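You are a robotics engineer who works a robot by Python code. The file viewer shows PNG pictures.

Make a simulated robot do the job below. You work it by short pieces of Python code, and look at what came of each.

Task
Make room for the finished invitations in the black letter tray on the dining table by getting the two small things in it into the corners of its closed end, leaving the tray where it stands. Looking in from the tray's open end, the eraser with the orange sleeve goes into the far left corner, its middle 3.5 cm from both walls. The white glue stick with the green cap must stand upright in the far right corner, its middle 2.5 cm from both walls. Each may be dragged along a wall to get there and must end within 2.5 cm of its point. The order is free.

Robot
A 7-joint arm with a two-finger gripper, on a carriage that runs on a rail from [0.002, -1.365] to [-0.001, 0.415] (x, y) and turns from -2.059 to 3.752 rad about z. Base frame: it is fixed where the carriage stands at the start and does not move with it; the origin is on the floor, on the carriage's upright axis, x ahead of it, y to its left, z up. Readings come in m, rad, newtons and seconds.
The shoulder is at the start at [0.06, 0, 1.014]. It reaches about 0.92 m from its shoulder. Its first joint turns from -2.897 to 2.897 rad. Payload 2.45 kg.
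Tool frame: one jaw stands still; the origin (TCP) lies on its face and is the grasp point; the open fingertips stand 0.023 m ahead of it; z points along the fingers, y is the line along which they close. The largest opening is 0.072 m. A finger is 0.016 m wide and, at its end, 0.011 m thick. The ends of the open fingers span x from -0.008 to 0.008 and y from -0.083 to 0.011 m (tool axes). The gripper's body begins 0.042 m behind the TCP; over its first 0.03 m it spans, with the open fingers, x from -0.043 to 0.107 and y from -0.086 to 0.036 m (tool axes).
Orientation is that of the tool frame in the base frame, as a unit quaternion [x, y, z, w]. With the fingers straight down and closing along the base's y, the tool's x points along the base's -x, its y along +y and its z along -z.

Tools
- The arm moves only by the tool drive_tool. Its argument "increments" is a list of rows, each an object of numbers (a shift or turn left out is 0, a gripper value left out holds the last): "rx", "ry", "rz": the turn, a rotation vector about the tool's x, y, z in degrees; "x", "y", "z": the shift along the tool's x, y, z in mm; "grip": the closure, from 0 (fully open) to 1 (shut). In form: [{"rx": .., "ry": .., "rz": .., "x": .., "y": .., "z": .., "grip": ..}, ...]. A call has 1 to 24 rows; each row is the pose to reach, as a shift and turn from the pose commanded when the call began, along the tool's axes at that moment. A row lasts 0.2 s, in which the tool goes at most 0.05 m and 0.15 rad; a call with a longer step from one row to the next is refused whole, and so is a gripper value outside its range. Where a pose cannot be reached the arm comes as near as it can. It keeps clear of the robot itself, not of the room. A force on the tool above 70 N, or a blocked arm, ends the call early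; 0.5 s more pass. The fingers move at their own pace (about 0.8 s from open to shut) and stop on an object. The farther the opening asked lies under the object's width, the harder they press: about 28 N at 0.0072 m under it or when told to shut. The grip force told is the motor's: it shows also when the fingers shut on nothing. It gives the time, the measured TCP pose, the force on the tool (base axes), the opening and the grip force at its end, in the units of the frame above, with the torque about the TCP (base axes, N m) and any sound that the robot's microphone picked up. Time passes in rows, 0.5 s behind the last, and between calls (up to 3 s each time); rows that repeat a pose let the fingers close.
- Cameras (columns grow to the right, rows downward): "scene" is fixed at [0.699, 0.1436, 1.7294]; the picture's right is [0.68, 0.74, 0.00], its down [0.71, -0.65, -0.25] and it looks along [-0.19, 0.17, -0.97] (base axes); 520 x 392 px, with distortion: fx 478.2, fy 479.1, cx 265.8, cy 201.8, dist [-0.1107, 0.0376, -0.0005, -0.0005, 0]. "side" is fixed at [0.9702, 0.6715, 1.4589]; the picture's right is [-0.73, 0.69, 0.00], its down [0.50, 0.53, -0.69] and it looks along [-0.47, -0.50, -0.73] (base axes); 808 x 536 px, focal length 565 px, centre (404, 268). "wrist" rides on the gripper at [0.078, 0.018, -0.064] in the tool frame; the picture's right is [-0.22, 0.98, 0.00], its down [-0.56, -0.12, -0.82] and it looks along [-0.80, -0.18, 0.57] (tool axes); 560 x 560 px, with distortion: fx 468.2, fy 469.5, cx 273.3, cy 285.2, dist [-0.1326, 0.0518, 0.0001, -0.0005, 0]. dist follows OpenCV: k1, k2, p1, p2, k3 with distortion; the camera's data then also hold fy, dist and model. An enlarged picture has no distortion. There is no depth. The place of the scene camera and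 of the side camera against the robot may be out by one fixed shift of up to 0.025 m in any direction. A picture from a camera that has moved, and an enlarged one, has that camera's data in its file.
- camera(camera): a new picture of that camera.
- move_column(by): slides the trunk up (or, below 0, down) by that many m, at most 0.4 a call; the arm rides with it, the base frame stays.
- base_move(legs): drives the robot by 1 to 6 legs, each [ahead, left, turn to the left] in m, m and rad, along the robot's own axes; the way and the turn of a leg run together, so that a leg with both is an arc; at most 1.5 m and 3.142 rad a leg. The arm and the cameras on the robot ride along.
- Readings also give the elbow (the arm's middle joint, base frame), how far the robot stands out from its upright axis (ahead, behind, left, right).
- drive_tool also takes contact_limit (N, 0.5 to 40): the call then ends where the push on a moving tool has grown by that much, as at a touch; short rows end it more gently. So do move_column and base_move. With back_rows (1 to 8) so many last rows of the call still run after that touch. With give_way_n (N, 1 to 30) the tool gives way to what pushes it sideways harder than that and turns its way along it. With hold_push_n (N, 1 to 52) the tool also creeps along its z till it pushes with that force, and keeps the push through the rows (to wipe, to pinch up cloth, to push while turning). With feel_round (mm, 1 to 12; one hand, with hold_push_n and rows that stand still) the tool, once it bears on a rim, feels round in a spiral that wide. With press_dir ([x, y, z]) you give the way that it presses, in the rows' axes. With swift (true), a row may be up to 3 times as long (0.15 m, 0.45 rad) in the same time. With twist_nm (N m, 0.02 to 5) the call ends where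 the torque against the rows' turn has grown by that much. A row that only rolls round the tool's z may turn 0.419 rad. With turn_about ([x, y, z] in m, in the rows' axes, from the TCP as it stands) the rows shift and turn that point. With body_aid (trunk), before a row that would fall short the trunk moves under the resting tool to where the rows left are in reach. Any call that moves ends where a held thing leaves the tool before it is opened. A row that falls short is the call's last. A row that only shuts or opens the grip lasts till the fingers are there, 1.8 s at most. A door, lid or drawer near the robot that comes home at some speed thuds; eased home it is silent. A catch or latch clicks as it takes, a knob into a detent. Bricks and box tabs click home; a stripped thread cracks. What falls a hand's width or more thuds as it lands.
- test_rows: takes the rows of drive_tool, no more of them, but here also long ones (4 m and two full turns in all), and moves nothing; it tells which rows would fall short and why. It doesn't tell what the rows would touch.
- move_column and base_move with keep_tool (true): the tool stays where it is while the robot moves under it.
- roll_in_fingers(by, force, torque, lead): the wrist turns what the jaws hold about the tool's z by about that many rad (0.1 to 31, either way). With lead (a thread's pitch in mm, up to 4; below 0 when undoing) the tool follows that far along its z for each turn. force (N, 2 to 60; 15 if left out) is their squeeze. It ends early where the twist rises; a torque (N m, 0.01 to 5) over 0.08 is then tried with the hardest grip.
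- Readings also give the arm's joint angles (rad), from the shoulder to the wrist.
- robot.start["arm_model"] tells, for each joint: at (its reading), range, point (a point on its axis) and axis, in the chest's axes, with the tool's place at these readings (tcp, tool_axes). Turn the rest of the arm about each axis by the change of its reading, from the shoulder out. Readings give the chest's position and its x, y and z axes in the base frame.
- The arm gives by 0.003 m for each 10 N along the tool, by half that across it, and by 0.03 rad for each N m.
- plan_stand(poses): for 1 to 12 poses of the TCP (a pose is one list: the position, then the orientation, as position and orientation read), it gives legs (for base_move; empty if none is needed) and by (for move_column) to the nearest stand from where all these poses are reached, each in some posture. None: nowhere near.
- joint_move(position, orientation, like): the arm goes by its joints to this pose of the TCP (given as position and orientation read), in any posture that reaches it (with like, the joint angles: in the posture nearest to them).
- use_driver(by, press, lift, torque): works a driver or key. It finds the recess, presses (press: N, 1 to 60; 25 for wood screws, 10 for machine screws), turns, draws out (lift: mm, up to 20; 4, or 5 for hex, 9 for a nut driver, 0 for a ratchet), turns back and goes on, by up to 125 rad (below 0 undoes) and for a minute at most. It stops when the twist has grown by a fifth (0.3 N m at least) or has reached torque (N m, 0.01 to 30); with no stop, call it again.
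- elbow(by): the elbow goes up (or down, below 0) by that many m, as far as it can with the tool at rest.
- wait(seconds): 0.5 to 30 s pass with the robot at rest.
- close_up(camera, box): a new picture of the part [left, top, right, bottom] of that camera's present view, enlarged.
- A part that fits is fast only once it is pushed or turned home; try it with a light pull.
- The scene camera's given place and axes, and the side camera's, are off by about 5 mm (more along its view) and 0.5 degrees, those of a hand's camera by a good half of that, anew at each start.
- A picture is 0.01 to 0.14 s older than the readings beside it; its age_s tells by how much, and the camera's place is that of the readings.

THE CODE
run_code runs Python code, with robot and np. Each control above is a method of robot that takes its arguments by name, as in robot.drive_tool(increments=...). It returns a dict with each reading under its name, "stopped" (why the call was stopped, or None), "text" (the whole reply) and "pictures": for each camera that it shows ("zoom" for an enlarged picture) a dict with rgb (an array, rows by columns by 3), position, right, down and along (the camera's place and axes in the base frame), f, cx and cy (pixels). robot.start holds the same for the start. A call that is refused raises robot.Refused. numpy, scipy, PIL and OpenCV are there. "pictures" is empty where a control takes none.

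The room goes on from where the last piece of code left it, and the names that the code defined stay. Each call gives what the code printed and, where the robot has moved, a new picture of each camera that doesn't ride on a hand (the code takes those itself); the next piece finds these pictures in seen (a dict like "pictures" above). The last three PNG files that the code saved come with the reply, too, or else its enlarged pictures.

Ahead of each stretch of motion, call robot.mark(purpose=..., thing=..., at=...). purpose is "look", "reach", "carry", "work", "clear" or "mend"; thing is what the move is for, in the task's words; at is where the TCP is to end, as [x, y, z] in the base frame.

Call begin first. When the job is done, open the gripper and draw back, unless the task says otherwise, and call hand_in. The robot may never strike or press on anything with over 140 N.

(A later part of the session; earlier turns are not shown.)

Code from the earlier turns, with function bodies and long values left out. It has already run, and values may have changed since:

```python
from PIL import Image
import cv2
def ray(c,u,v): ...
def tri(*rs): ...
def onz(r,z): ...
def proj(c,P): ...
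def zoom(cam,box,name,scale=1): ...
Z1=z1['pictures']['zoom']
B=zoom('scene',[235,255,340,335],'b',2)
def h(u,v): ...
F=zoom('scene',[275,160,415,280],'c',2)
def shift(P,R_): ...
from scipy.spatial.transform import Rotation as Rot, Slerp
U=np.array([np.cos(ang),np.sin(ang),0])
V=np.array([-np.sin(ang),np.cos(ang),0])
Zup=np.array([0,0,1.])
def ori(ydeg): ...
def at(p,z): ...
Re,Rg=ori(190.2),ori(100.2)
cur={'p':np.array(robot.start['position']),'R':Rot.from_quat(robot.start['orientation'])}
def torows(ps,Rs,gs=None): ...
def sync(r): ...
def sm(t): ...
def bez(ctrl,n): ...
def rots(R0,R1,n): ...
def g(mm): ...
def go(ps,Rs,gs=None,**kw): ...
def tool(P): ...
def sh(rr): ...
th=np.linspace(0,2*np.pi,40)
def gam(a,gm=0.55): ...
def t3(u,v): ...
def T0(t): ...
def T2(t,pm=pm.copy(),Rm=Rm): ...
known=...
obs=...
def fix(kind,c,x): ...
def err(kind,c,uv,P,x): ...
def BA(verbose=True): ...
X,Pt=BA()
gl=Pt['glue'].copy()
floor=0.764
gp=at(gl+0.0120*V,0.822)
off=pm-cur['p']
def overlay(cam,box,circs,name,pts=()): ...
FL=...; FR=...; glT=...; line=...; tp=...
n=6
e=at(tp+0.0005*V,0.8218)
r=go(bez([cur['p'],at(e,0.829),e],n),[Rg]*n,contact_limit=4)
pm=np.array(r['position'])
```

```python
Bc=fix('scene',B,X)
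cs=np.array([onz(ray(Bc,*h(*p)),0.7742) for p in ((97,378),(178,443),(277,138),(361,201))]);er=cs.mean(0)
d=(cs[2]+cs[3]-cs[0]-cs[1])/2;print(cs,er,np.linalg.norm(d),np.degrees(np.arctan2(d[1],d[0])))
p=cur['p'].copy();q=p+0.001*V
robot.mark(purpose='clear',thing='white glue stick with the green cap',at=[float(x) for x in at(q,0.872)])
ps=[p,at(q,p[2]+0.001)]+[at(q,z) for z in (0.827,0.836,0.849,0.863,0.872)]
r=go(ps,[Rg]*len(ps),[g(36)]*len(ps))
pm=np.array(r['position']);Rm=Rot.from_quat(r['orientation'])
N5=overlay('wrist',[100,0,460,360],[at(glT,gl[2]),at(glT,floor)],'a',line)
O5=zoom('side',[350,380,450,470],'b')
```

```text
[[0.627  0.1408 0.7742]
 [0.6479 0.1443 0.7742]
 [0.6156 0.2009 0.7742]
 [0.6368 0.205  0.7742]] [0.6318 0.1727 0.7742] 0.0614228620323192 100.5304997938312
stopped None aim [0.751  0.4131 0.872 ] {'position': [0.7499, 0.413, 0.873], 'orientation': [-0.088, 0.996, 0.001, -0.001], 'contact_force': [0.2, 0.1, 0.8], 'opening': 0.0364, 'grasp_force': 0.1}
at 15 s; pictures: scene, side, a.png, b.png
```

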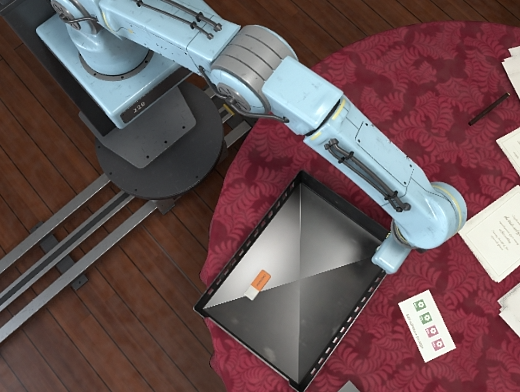

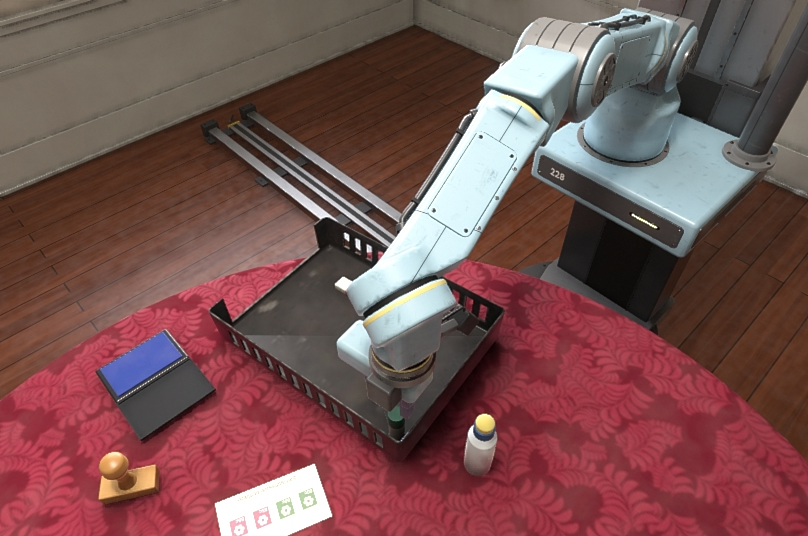

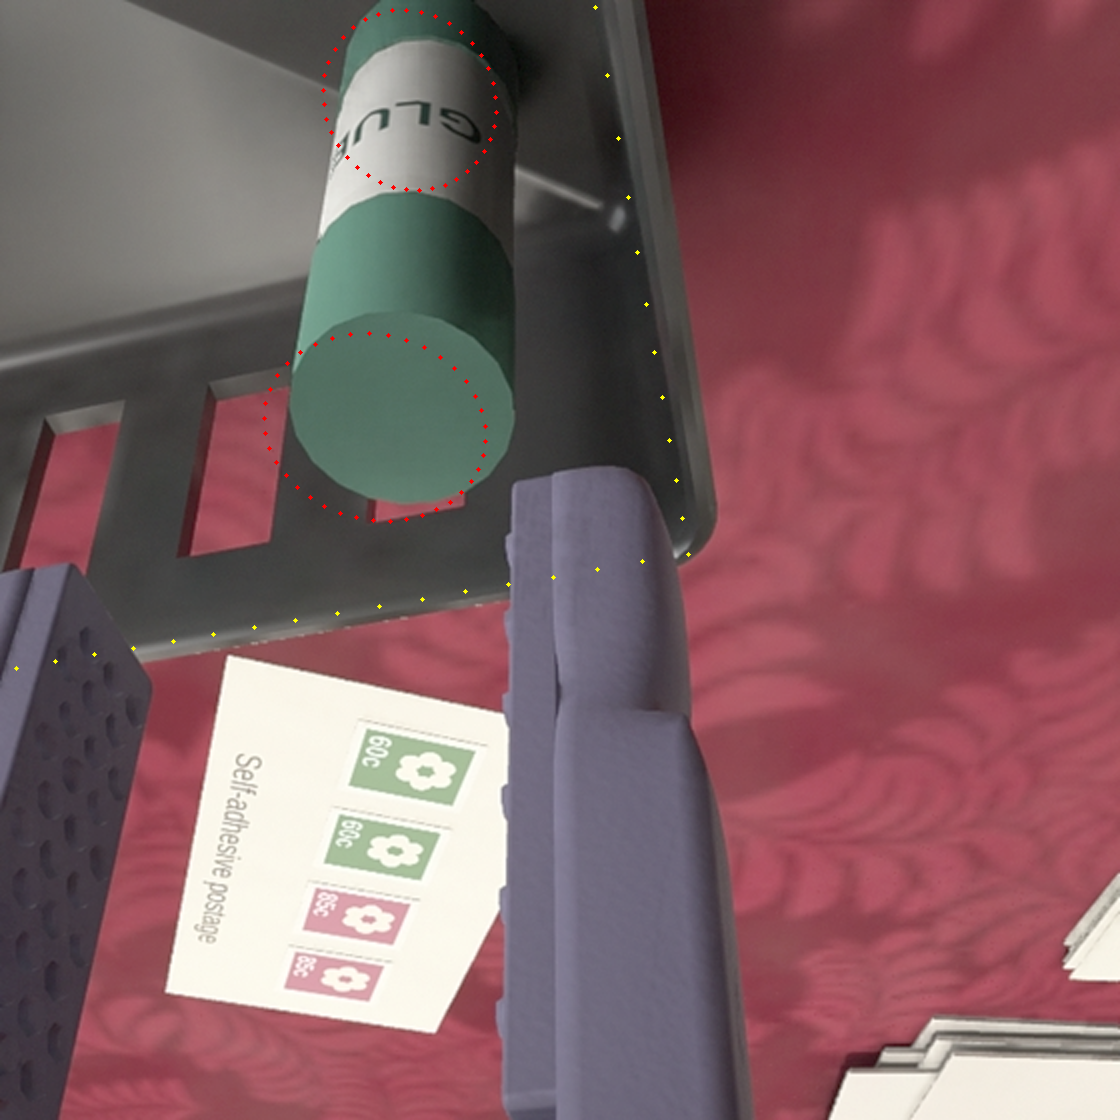

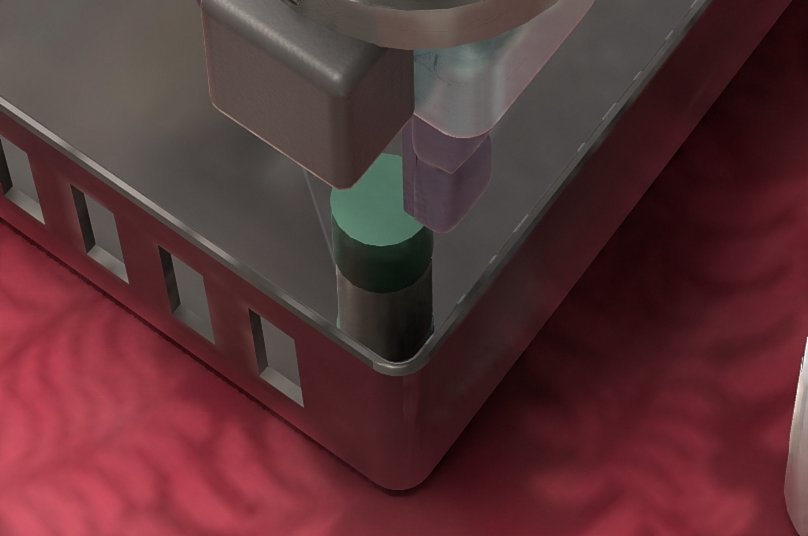

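```python
Re=ori(190.5)
pre=at(er-0.0145*U,0.820)
robot.mark(purpose='reach',thing='eraser with the orange sleeve',at=[float(x) for x in at(er-0.012*U,0.790)])
n=17
r=go(bez([cur['p'],cur['p']+[-0.03,-0.04,0.012],at(pre,0.885),pre],n),rots(Rg,Re,n),[g(36)]*n)
pm=np.array(r['position']);Rm=Rot.from_quat(r['orientation'])
print(r['joint angles'],tool(er))
ep=[Pt[k] for k in ('b-','b+','e-','e+')]
N6=overlay('wrist',[80,0,400,320],[],'a',ep+list(cs[:2])+[at(c,floor) for c in cs[:2]])
W3=robot.camera(camera='wrist')['pictures']['wrist'];Image.fromarray(gam(W3['rgb'],0.7)).resize((1120,1120),Image.LANCZOS).save('b.png')
O6=zoom('side',[300,240,420,330],'c')
print(2*proj(fix('wrist',W3,X),FL),2*proj(fix('wrist',W3,X),FR))
```

```text
stopped None aim [0.6175 0.1702 0.82  ] {'position': [0.6162, 0.1705, 0.8193], 'orientation': [0.768, -0.641, -0.001, -0.002], 'contact_force': [0.3, -0.4, -0.2], 'opening': 0.0364, 'grasp_force': 0.0}
[0.468, 0.944, 0.426, 1.597, -0.747, 0.836, -1.763] [  0.7734 -15.6794  45.1253]
[859.3687 949.5726] [131.5766 974.6462]
at 18 s; pictures: scene, side, a.png, b.png, c.png
```

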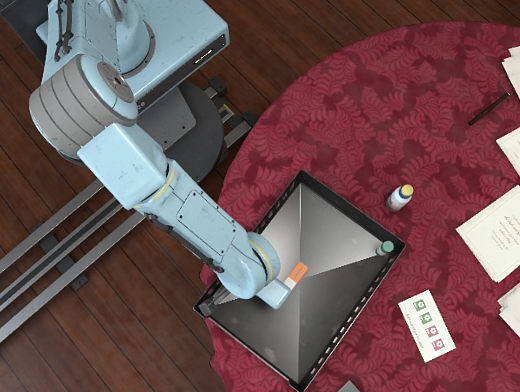

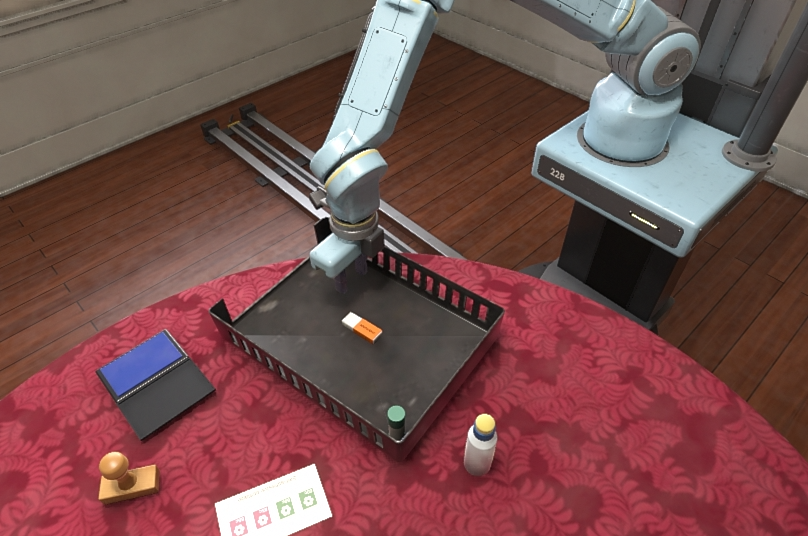

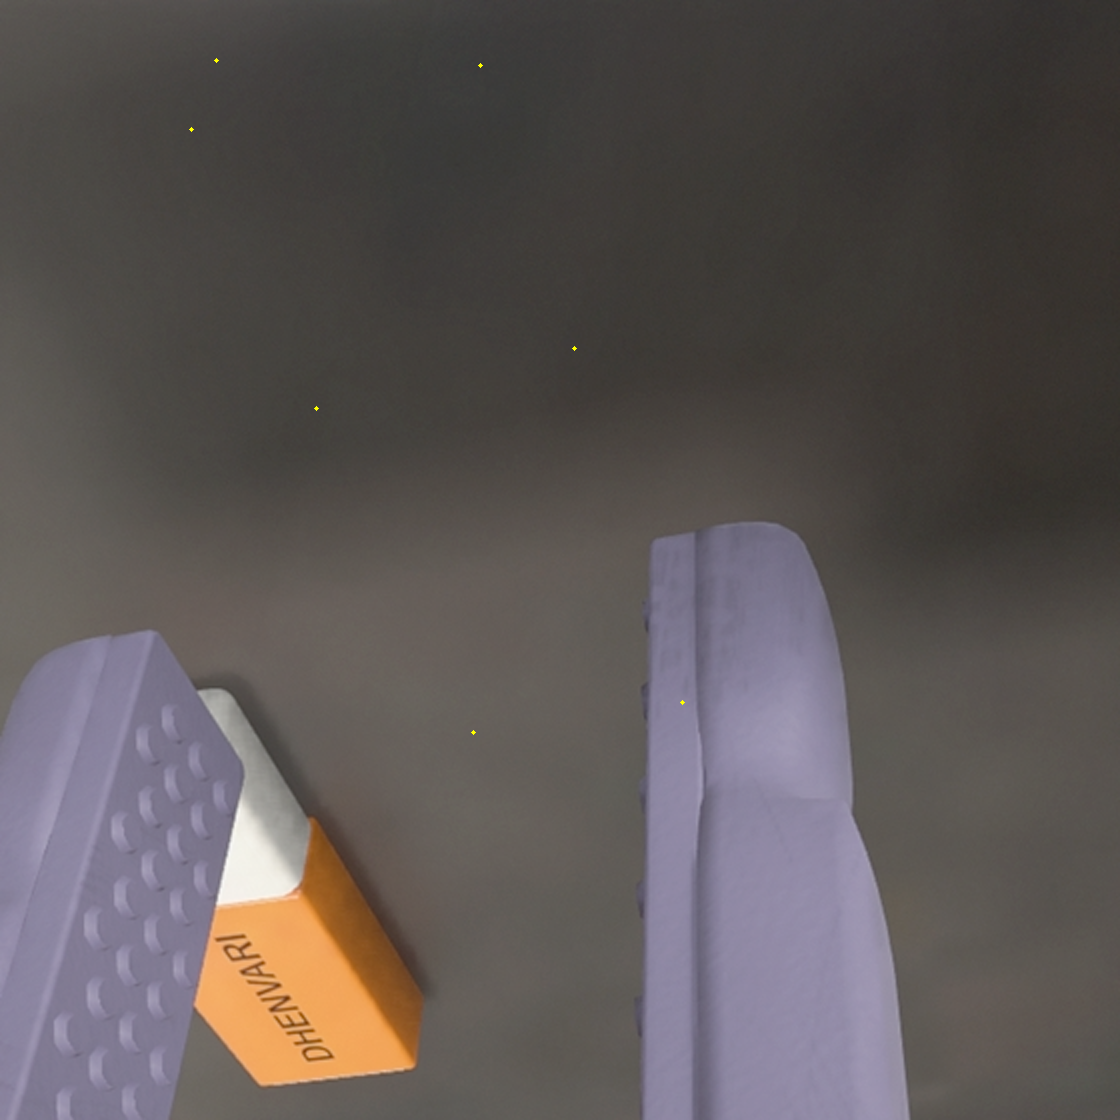

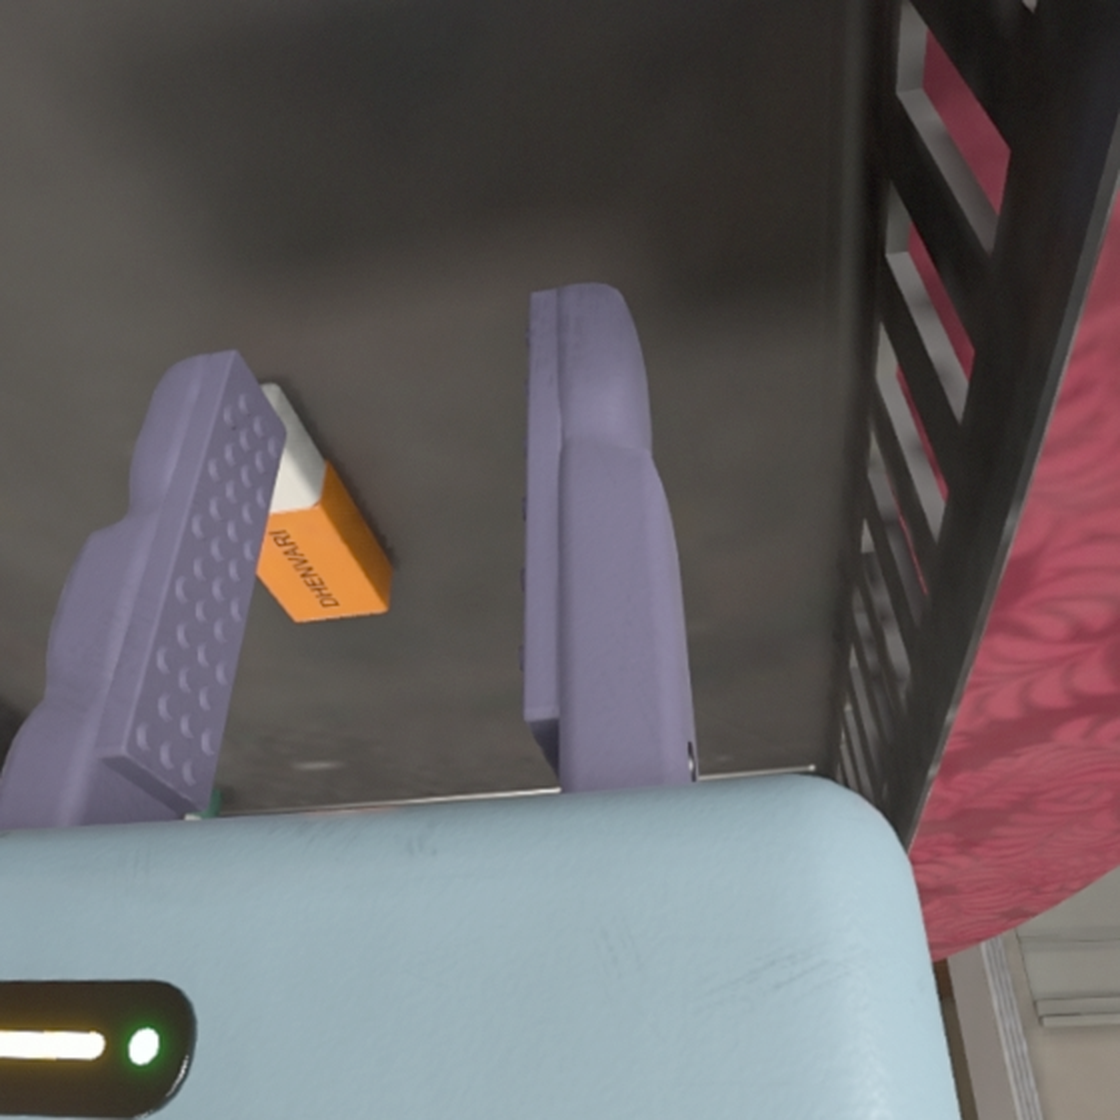

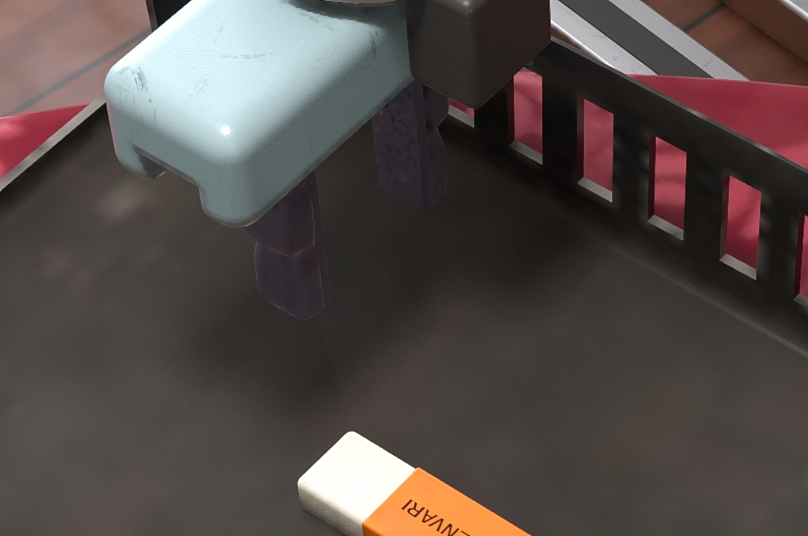

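```python
A2=zoom('side',[310,285,420,370],'a')
B2=zoom('scene',[255,235,345,305],'b',2)
Z3=zoom('side',[190,190,530,480],'c')
d=np.abs(cv2.GaussianBlur(Z3['rgb'],(5,5),0).astype(int)-cv2.GaussianBlur(Z1['rgb'],(5,5),0).astype(int)).max(2)
Image.fromarray(np.vstack([Z3['rgb'],np.repeat(np.clip(d*4,0,255).astype(np.uint8)[...,None],3,2)])).save('c.png')
print(r['text'])
```

```text
t: 18.3
position: [0.6162, 0.1705, 0.8193]
orientation: [0.768, -0.641, -0.001, -0.002]
contact_force: [0.3, -0.4, -0.2]
wrist_torque: [0.0, -0.01, 0.02]
opening: 0.0364
grasp_force: 0.0
joint angles: [0.468, 0.944, 0.426, 1.597, -0.747, 0.836, -1.763]
elbow: [0.3801, 0.1398, 1.2251]
joints allow a turn about the tool's z of: [6.283, -1.396]
trunk travel left (down, up): [-0.497, 0.093]
robot x, y, heading: [-0.0001, 0.2794, 0.0]
stands out: [0.697, 0.228, 0.343, 1.858]
chest position: [0.0002, 0.2825, 1.0151]
chest axes: [[1.0, 0.0, 0.0], [0.0, 1.0, 0.0], [0.0, 0.0, 1.0]]
at 18 s; pictures: a.png, b.png, c.png
```

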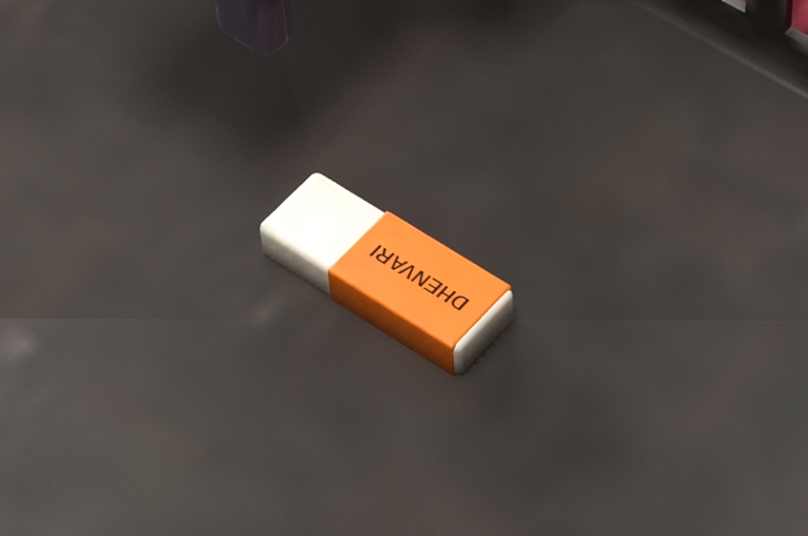

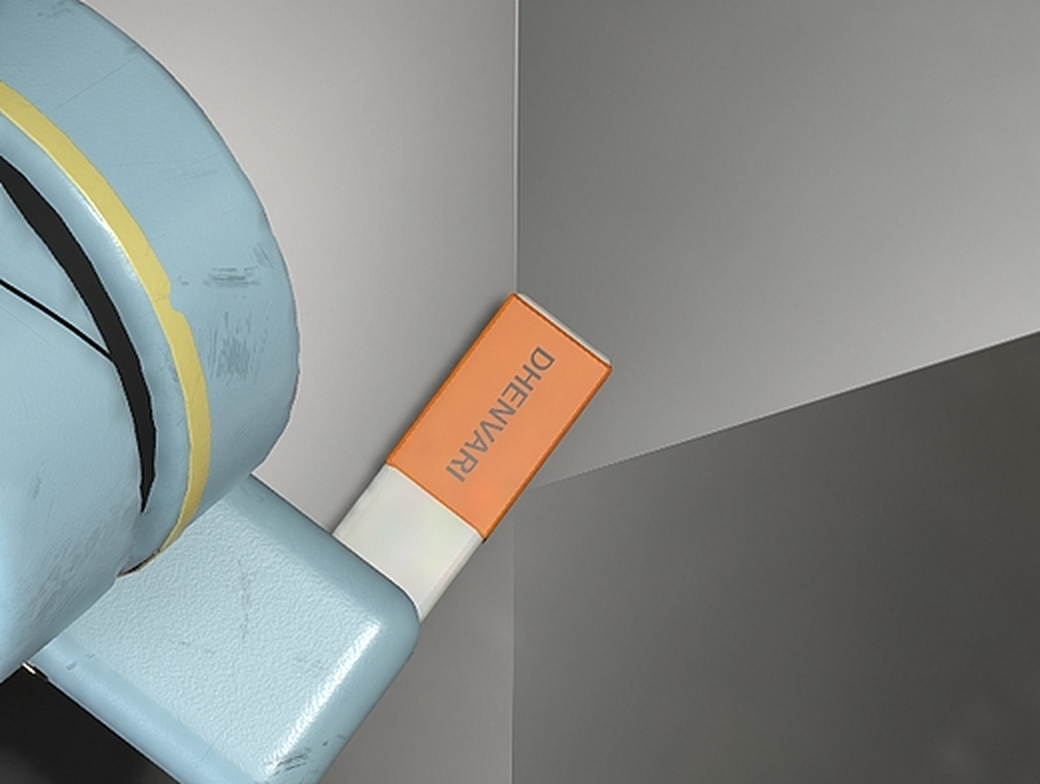

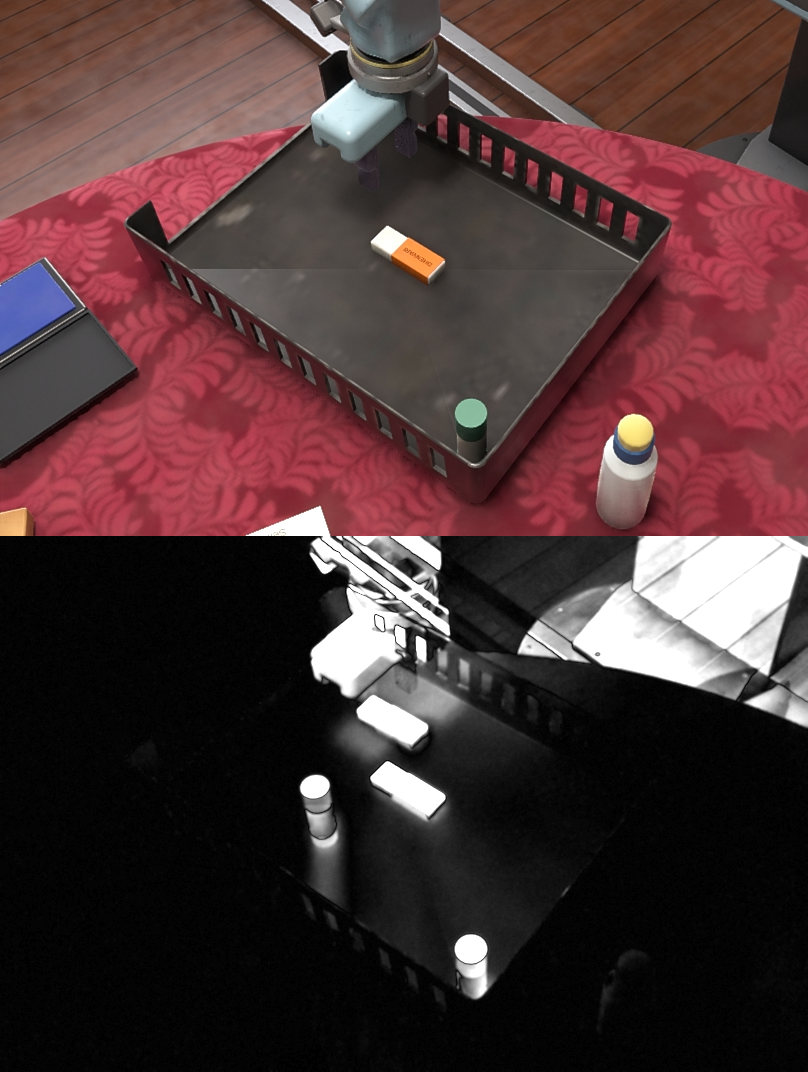

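```python
obs['B-']=[('side',A2,(387,211)),('scene',B2,h(387,464)),('wrist',N6,h(297,893))]
obs['B+']=[('side',A2,(329,270)),('scene',B2,h(484,539))]
obs['E-']=[('side',A2,(511,287)),('scene',B2,h(514,294)),('wrist',N6,h(414,1068))]
obs['E+']=[('side',A2,(453,346)),('scene',B2,h(610,367)),('wrist',N6,h(261,1086))]
known.append(('side',O6,(421,211),pm+Rm.apply([-.008,0,.023])))
obs['fFL']=[('scene',F,h(225,151)),('wrist',W3,h(812,768))]
X,Pt=BA()
mb=(Pt['B-']+Pt['B+'])/2;me=(Pt['E-']+Pt['E+'])/2;dv=(me-mb);dv[2]=0;dv/=np.linalg.norm(dv)
er_old=er.copy()
er=me-0.0298*dv
print(er,er-er_old,np.degrees(np.arctan2(dv[1],dv[0])))
c6=fix('wrist',N6,X)
for k,uv in (('B-',(313,818)),('E-',(423,998))): print(k,tri(ray(c6,*h(*uv)),(Pt[k],Zup)))
# left rim from wrist picture, on the plane of the left wall
c3=fix('wrist',W3,X)
for uv in ((1113,190),(1010,530),(925,810)):
    o,d=ray(c3,*h(*uv));print(onz((o,d),0.823),(onz((o,d),0.823)-Pt['FL'])@U)
```

```text
[[ 0.0091 -0.0079 -0.0021]
 [-0.0001  0.0013  0.0012]
 [-0.0005 -0.0023  0.0024]
 [-0.0006  0.0004 -0.004 ]
 [ 0.0011 -0.0075 -0.0003]
 [ 0.0022  0.0023  0.0012]
 [-0.0022  0.003  -0.0021]]
side [-0.8 -0.5] side [-0.2 -0.1] side [ 0.7 -0.4] side [0.2 0.1] side [-1.  -1.6] scene [0.5 0.1] wrist [-1.6 -0.1] wrist [ 0.1 -0.5] wrist [ 0.3 -0. ] wrist [0.4 0.8] side [0.  0.6] 
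glue [0.7448 0.2246 0.8277] [0.6 0.7 1.1] [0.2, 0.3, 0.3]
b- [0.6225 0.1625 0.7738] [0.6 0.8 1.2] [0.3, 0.2, 0.5, 0.8]
b+ [0.6441 0.1669 0.7743] [0.7 0.8 1.1] [0.5, 0.2, 0.4, 0.2]
e- [0.6152 0.2006 0.7748] [0.7 0.8 1.4] [0.2, 0.3, 0.7]
e+ [0.6366 0.2043 0.7745] [0.7 0.8 1.3] [0.2, 0.0, 0.6]
NL [0.5877 0.0532 0.8221] [0.7 0.8 1.1] [0.7, 0.2, 1.1, 0.9]
NR [0.833  0.0983 0.8223] [0.8 1.  1.3] [0.5, 0.7, 1.3, 1.5]
FR [0.773  0.4325 0.8237] [0.9 0.9 1.5] [0.1, 0.2, 0.5]
FL [0.5263 0.3882 0.8245] [1.  1.  1.7] [0.2, 0.2]
fNR [0.8245 0.1035 0.7655] [1.  0.9 1.6] [0.4, 0.5, 0.3, 0.8]
fFR [0.7673 0.4265 0.7662] [1.1 1.3 2.6] [0.3, 1.6]
s1 [0.968  0.3148 0.7605] [1.1 1.1 1.6] [1.2, 0.3, 1.1, 1.6]
s2 [0.9944 0.3788 0.7587] [1.7 1.4 2. ] [0.7, 2.9, 1.7]
s3 [0.8746 0.422  0.7594] [1.3 1.3 2.8] [0.0, 0.2]
s4 [0.849  0.3579 0.7595] [1.3 1.4 1.9] [1.2, 1.4]
lid [0.9949 0.1799 0.7697] [1.2 1.2 1.5] [0.4, 1.8, 0.7]
bottle [0.6998 0.498  0.8664] [1.1 1.  1.8] [0.0, 0.0]
B- [0.6608 0.229  0.7746] [0.6 0.7 0.9] [0.2, 0.2, 0.1]
B+ [0.6822 0.2328 0.7741] [0.7 0.8 1.6] [0.2, 0.2]
E- [0.6541 0.2668 0.7748] [0.6 0.8 1. ] [0.1, 0.2, 0.3]
E+ [0.6755 0.2704 0.775 ] [0.6 0.8 1. ] [0.1, 0.1, 0.2]
fFL [0.534  0.3826 0.7663] [0.9 1.3 1.6] [0.0, 0.1]
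[0.67   0.2393 0.7749] [0.0382 0.0665 0.0007] 100.10062900241725
B- (array([0.6606, 0.2291, 0.7631]), [0.0002, 0.0002])
E- (array([0.6539, 0.2668, 0.7634]), [0.0002, 0.0002])
[0.5692 0.1319 0.823 ] -0.003150413938958282
[0.5615 0.1759 0.823 ] -0.0029517679765120658
[0.5434 0.2676 0.823 ] -0.004516069675998582
at 18 s; pictures: none, as the robot has not moved
```

```python
floor=0.7633;FL=Pt['FL'].copy();FR=Pt['FR'].copy()
Re=ori(190.2)
gp=at(er-0.0118*U,0.7895)
robot.mark(purpose='reach',thing='eraser with the orange sleeve',at=[float(x) for x in gp])
pre=at(er-0.014*U,0.805);n=7
r=go(bez([cur['p'],at(pre,0.82),pre],n),[Re]*n)
pm=np.array(r['position']);Rm=Rot.from_quat(r['orientation'])
print(tool(er))
ep=[Pt[k] for k in ('B-','B+','E-','E+')]
N7=overlay('wrist',[80,0,400,320],[],'a',ep)
```

```text
stopped None aim [0.6563 0.2368 0.805 ] {'position': [0.6572, 0.2365, 0.8047], 'orientation': [0.767, -0.641, -0.001, -0.002], 'contact_force': [0.9, -1.0, 0.0], 'opening': 0.0364, 'grasp_force': 0.1}
[ -0.3245 -13.0732  29.8202]
at 20 s; pictures: scene, side, a.png
```

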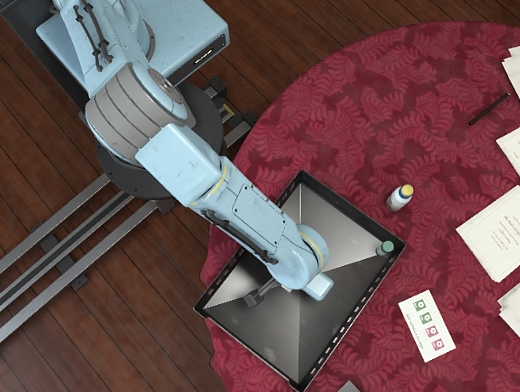

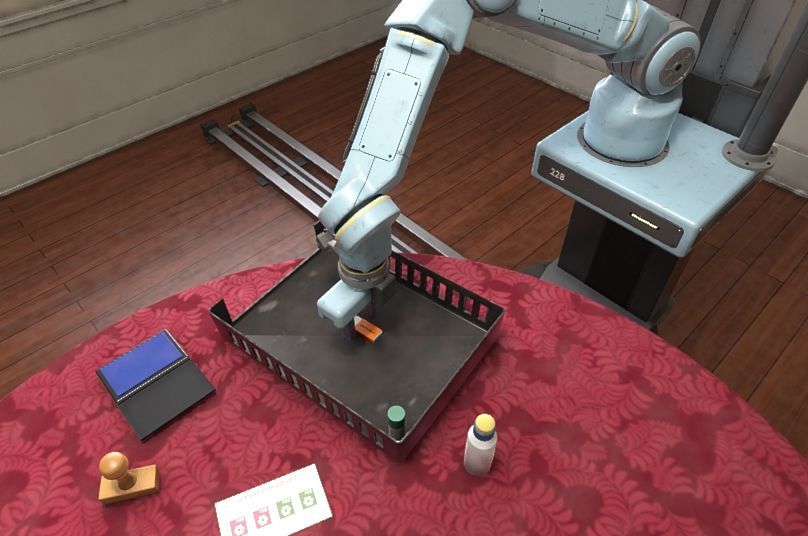

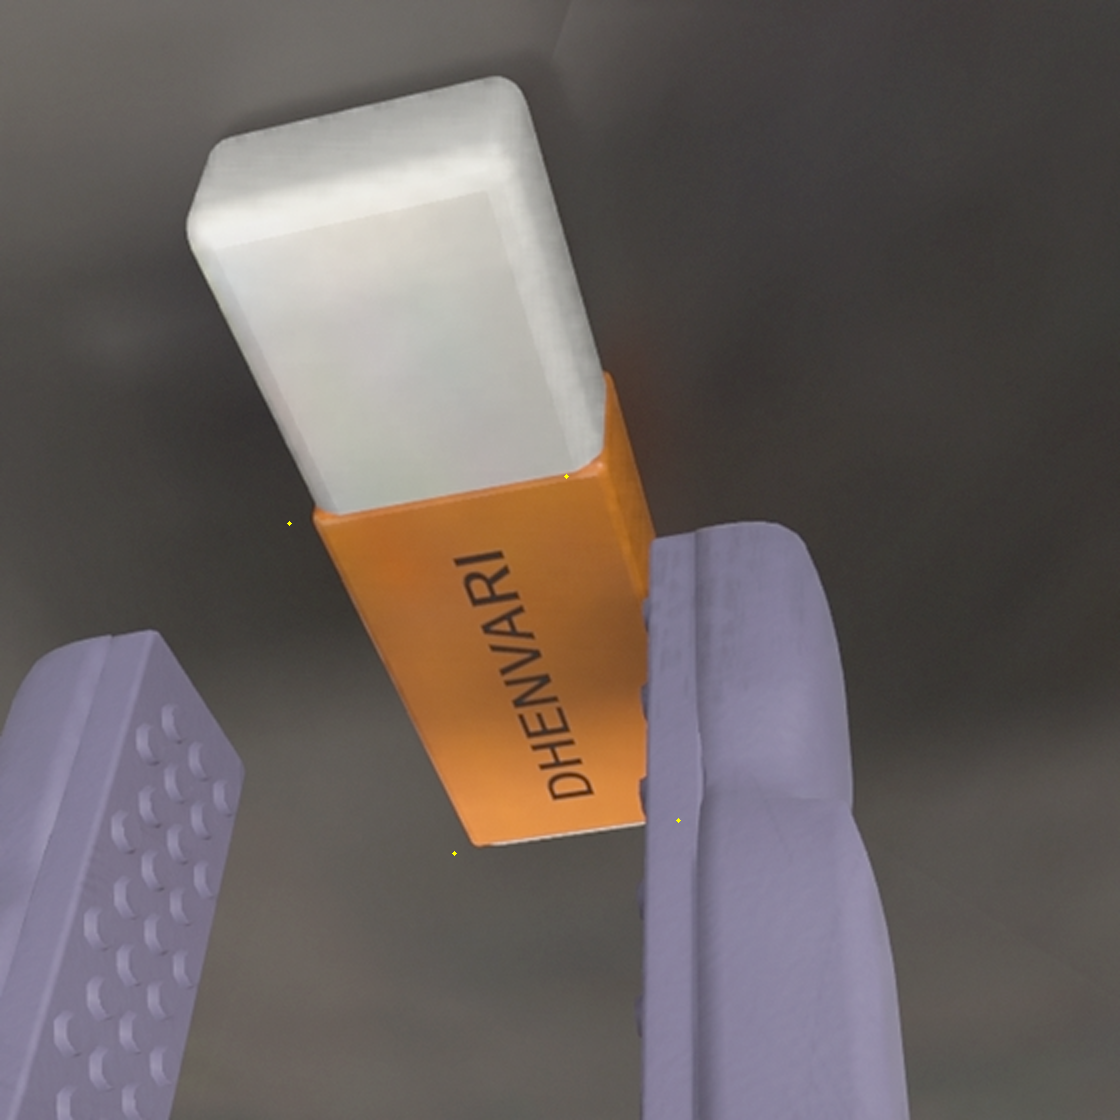

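```python
c7=fix('wrist',N7,X)
q=[onz(ray(c7,*h(*uv)),0.7746) for uv in ((602,463),(314,514),(474,845))]
print([tool(x) for x in q])
e=at(cur['p']-0.0015*U,0.7895);n=4
r=go(bez([cur['p'],at(e,0.802),e],n),[Re]*n,contact_limit=5)
if not r['stopped']:
    r=go([cur['p']],[Re],[g(16.5)])
zg=r['position'][2]
pm=np.array(r['position']);Rm=Rot.from_quat(r['orientation'])
N8=overlay('wrist',[80,0,400,320],[],'a',ep)
```

```text
[array([ 8.6586,  0.6511, 30.0636]), array([  8.9227, -21.5241,  30.1022]), array([-29.8347, -21.9962,  30.262 ])]
stopped None aim [0.6548 0.2365 0.7895] {'position': [0.6542, 0.2368, 0.7893], 'orientation': [0.768, -0.641, -0.001, -0.002], 'contact_force': [-0.3, 0.8, -0.1], 'opening': 0.0364, 'grasp_force': 0.0}
stopped None aim [0.6548 0.2365 0.7895] {'position': [0.6542, 0.2369, 0.7895], 'orientation': [0.768, -0.641, -0.001, -0.002], 'contact_force': [-0.3, -0.3, -0.8], 'opening': 0.0213, 'grasp_force': 16.3}
at 22 s; pictures: scene, side, a.png
```

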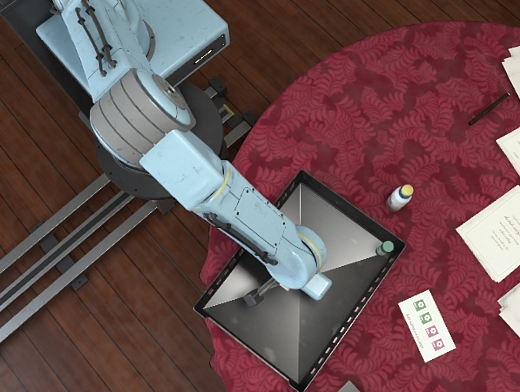

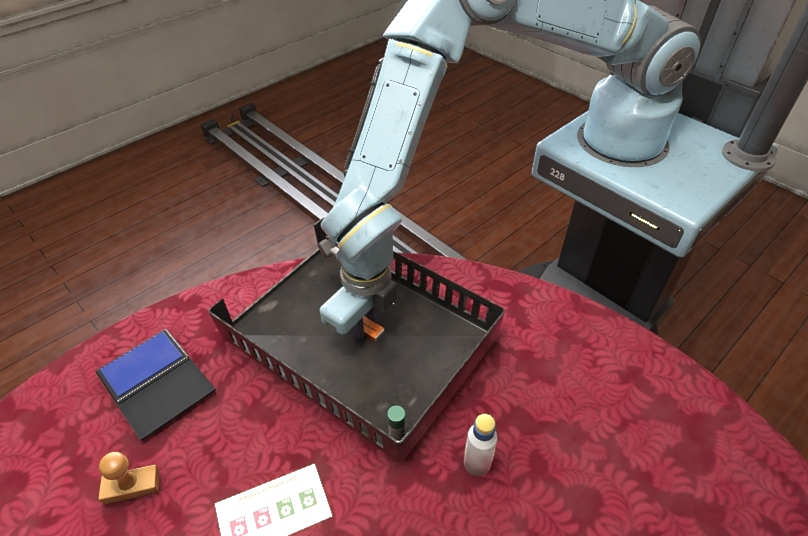

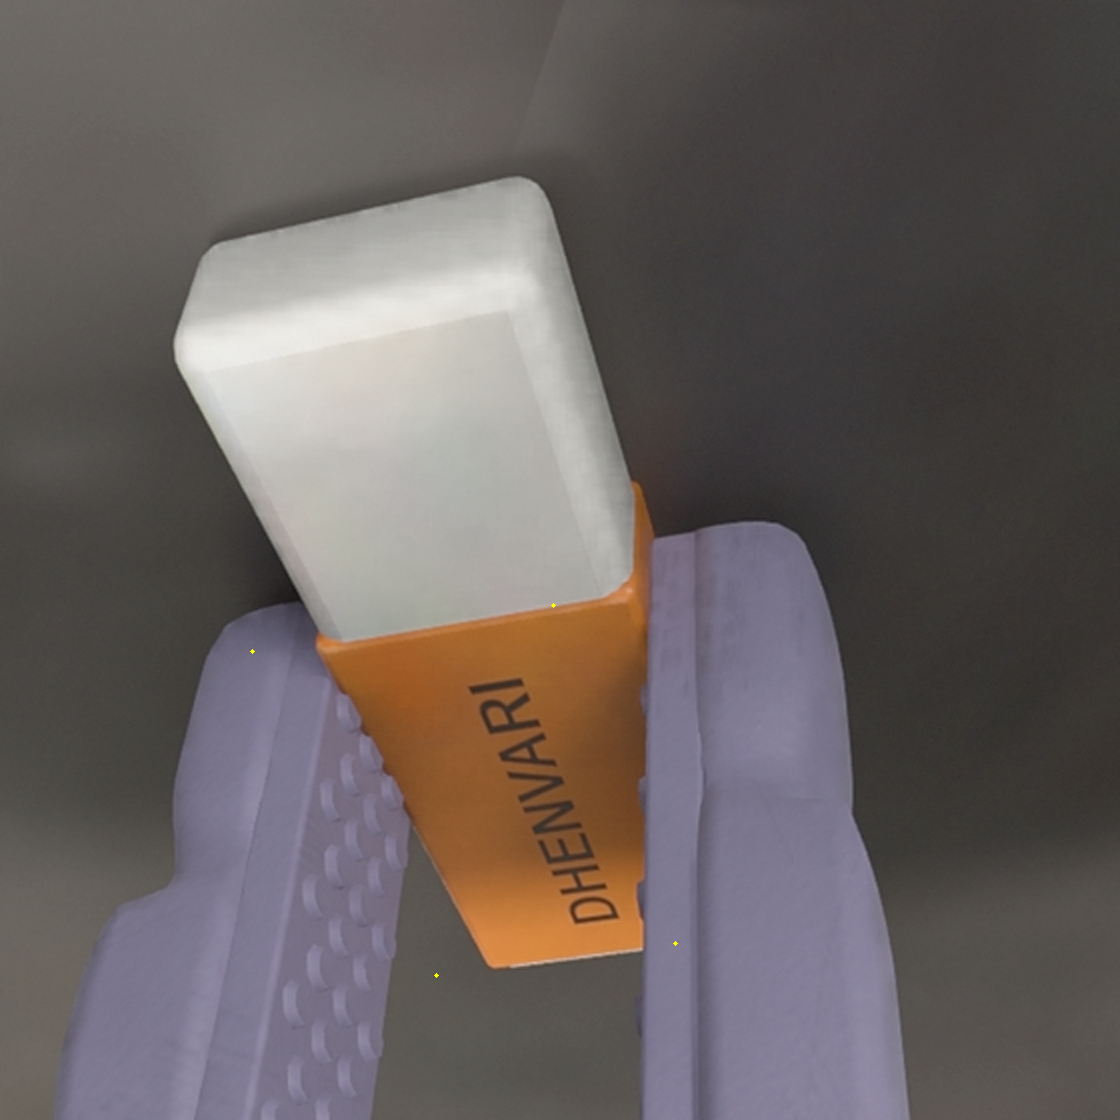

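```python
c8=fix('wrist',N8,X)
print([tool(onz(ray(c8,*h(*uv)),0.7746)) for uv in ((630,592),(318,641),(490,967))])
erT=FL+0.035*U-0.036*V
tp=at(erT-0.0103*U,0.7895)
robot.mark(purpose='carry',thing='eraser with the orange sleeve',at=[float(x) for x in tp])
e=at(tp-0.007*V+0.003*U,0.800);n=11
r=go(bez([cur['p'],at(cur['p'],0.825),at(e-0.015*V+0.015*U,0.818),e],n),[Re]*n)
pm=np.array(r['position']);Rm=Rot.from_quat(r['orientation'])
line=[FL+s*U for s in np.arange(0,0.1,0.005)]+[FL-s*V for s in np.arange(0,0.1,0.005)]
N9=overlay('wrist',[0,0,560,560],[],'a',line+[at(p,floor) for p in line]+[Pt['fFL']])
O9=zoom('side',[420,270,540,380],'b')
```

```text
[array([ 8.969 ,  0.2156, 14.863 ]), array([  9.4009, -21.737 ,  14.9005]), array([-29.5756, -22.1002,  15.0609])]
stopped None aim [0.5611 0.3508 0.8   ] {'position': [0.5592, 0.351, 0.7998], 'orientation': [0.768, -0.641, -0.001, -0.002], 'contact_force': [0.0, 0.3, -0.5], 'opening': 0.0213, 'grasp_force': 16.6}
at 25 s; pictures: scene, side, a.png, b.png
```

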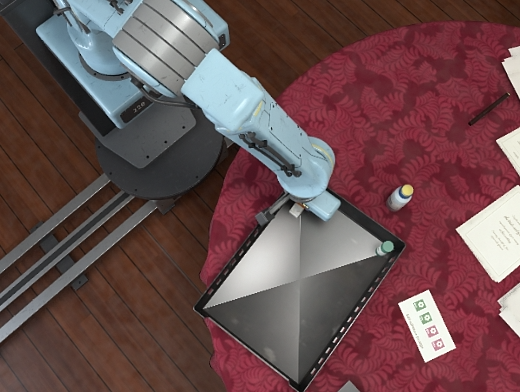

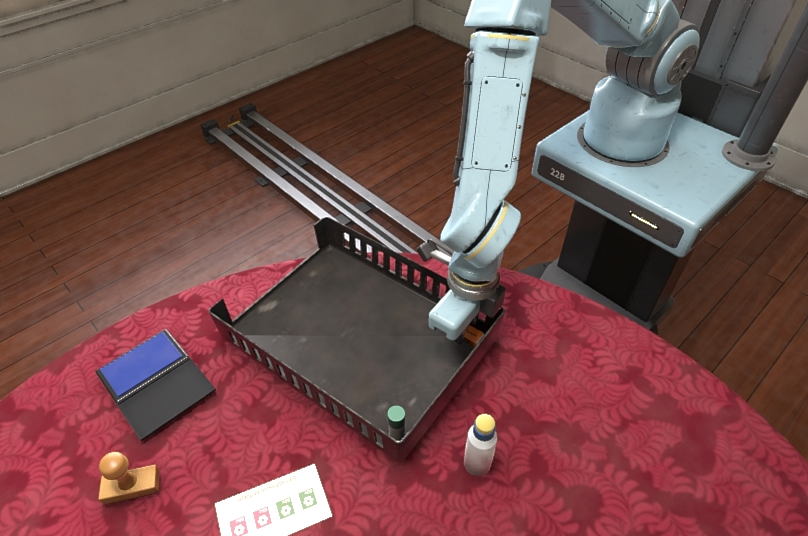

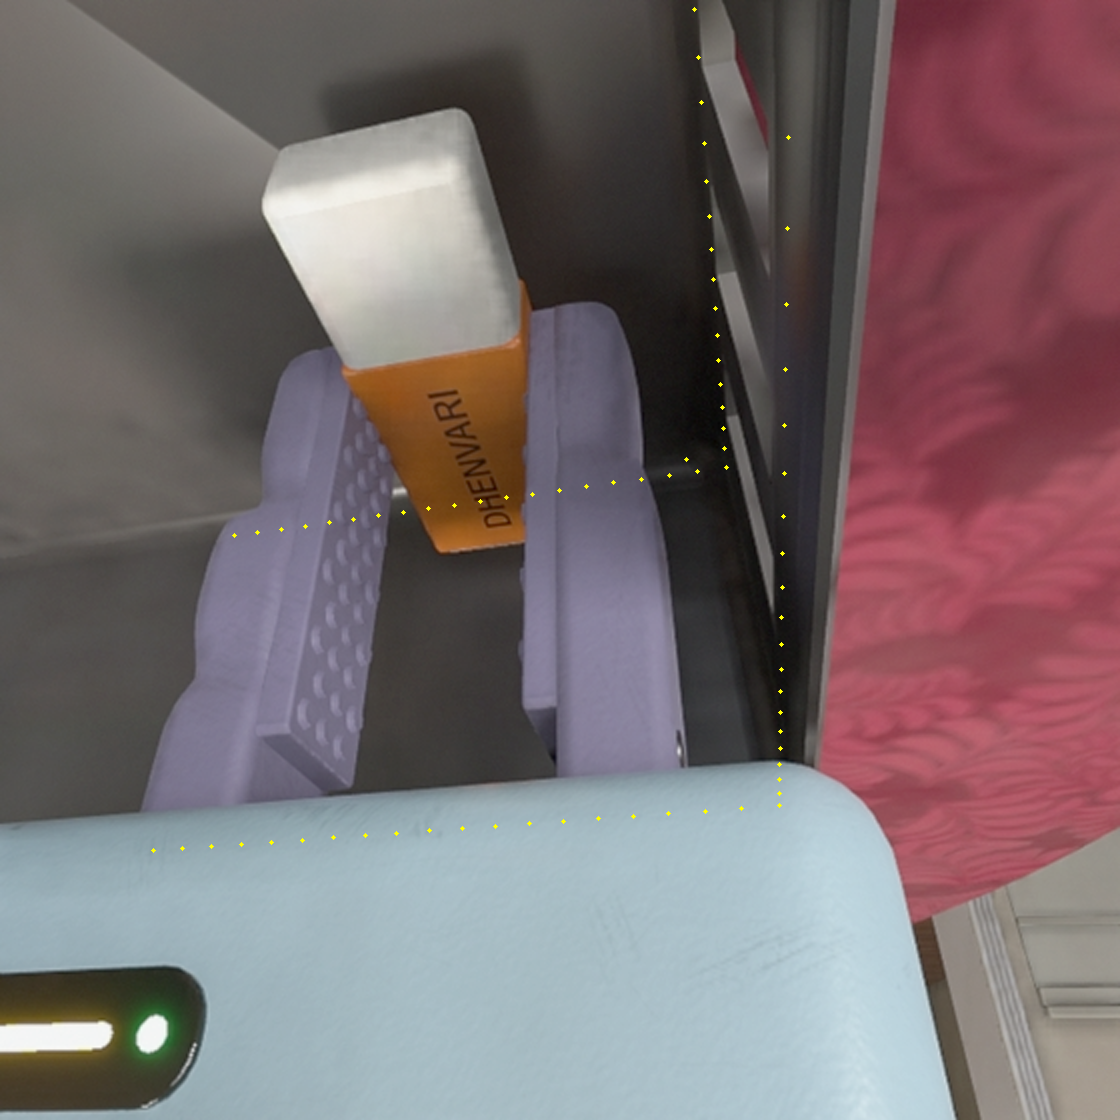

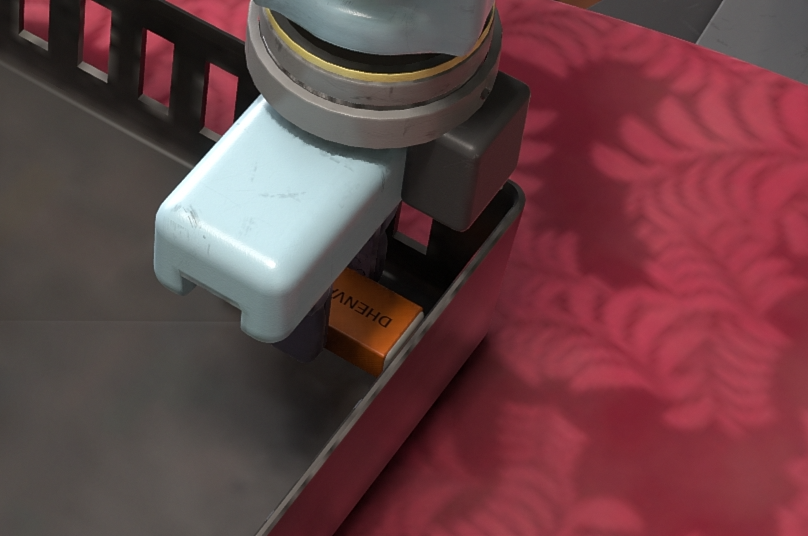

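```python
e=at(tp+0.0005*U-0.0003*V,0.7891);n=6
r=go(bez([cur['p'],at(e,0.796),e],n),[Re]*n,contact_limit=4)
pm=np.array(r['position']);Rm=Rot.from_quat(r['orientation'])
print(r['wrist_torque'])
N10=overlay('wrist',[0,0,560,560],[],'a',line+[at(p,floor) for p in line]+[Pt['fFL']])
O10=zoom('side',[420,270,540,380],'b')
```

```text
stopped stopped in row 6: the force on the tool changed by as much as was asked; the commanded pose now lies on the row's line, as far along as the tool got aim [0.5575 0.357  0.7891] {'position': [0.5569, 0.3566, 0.789], 'orientation': [0.768, -0.641, 0.0, -0.003], 'contact_force': [0.3, 0.3, 2.0], 'opening': 0.0213, 'grasp_force': 16.3}
[0.02, -0.02, 0.01]
at 27 s; pictures: scene, side, a.png, b.png
```

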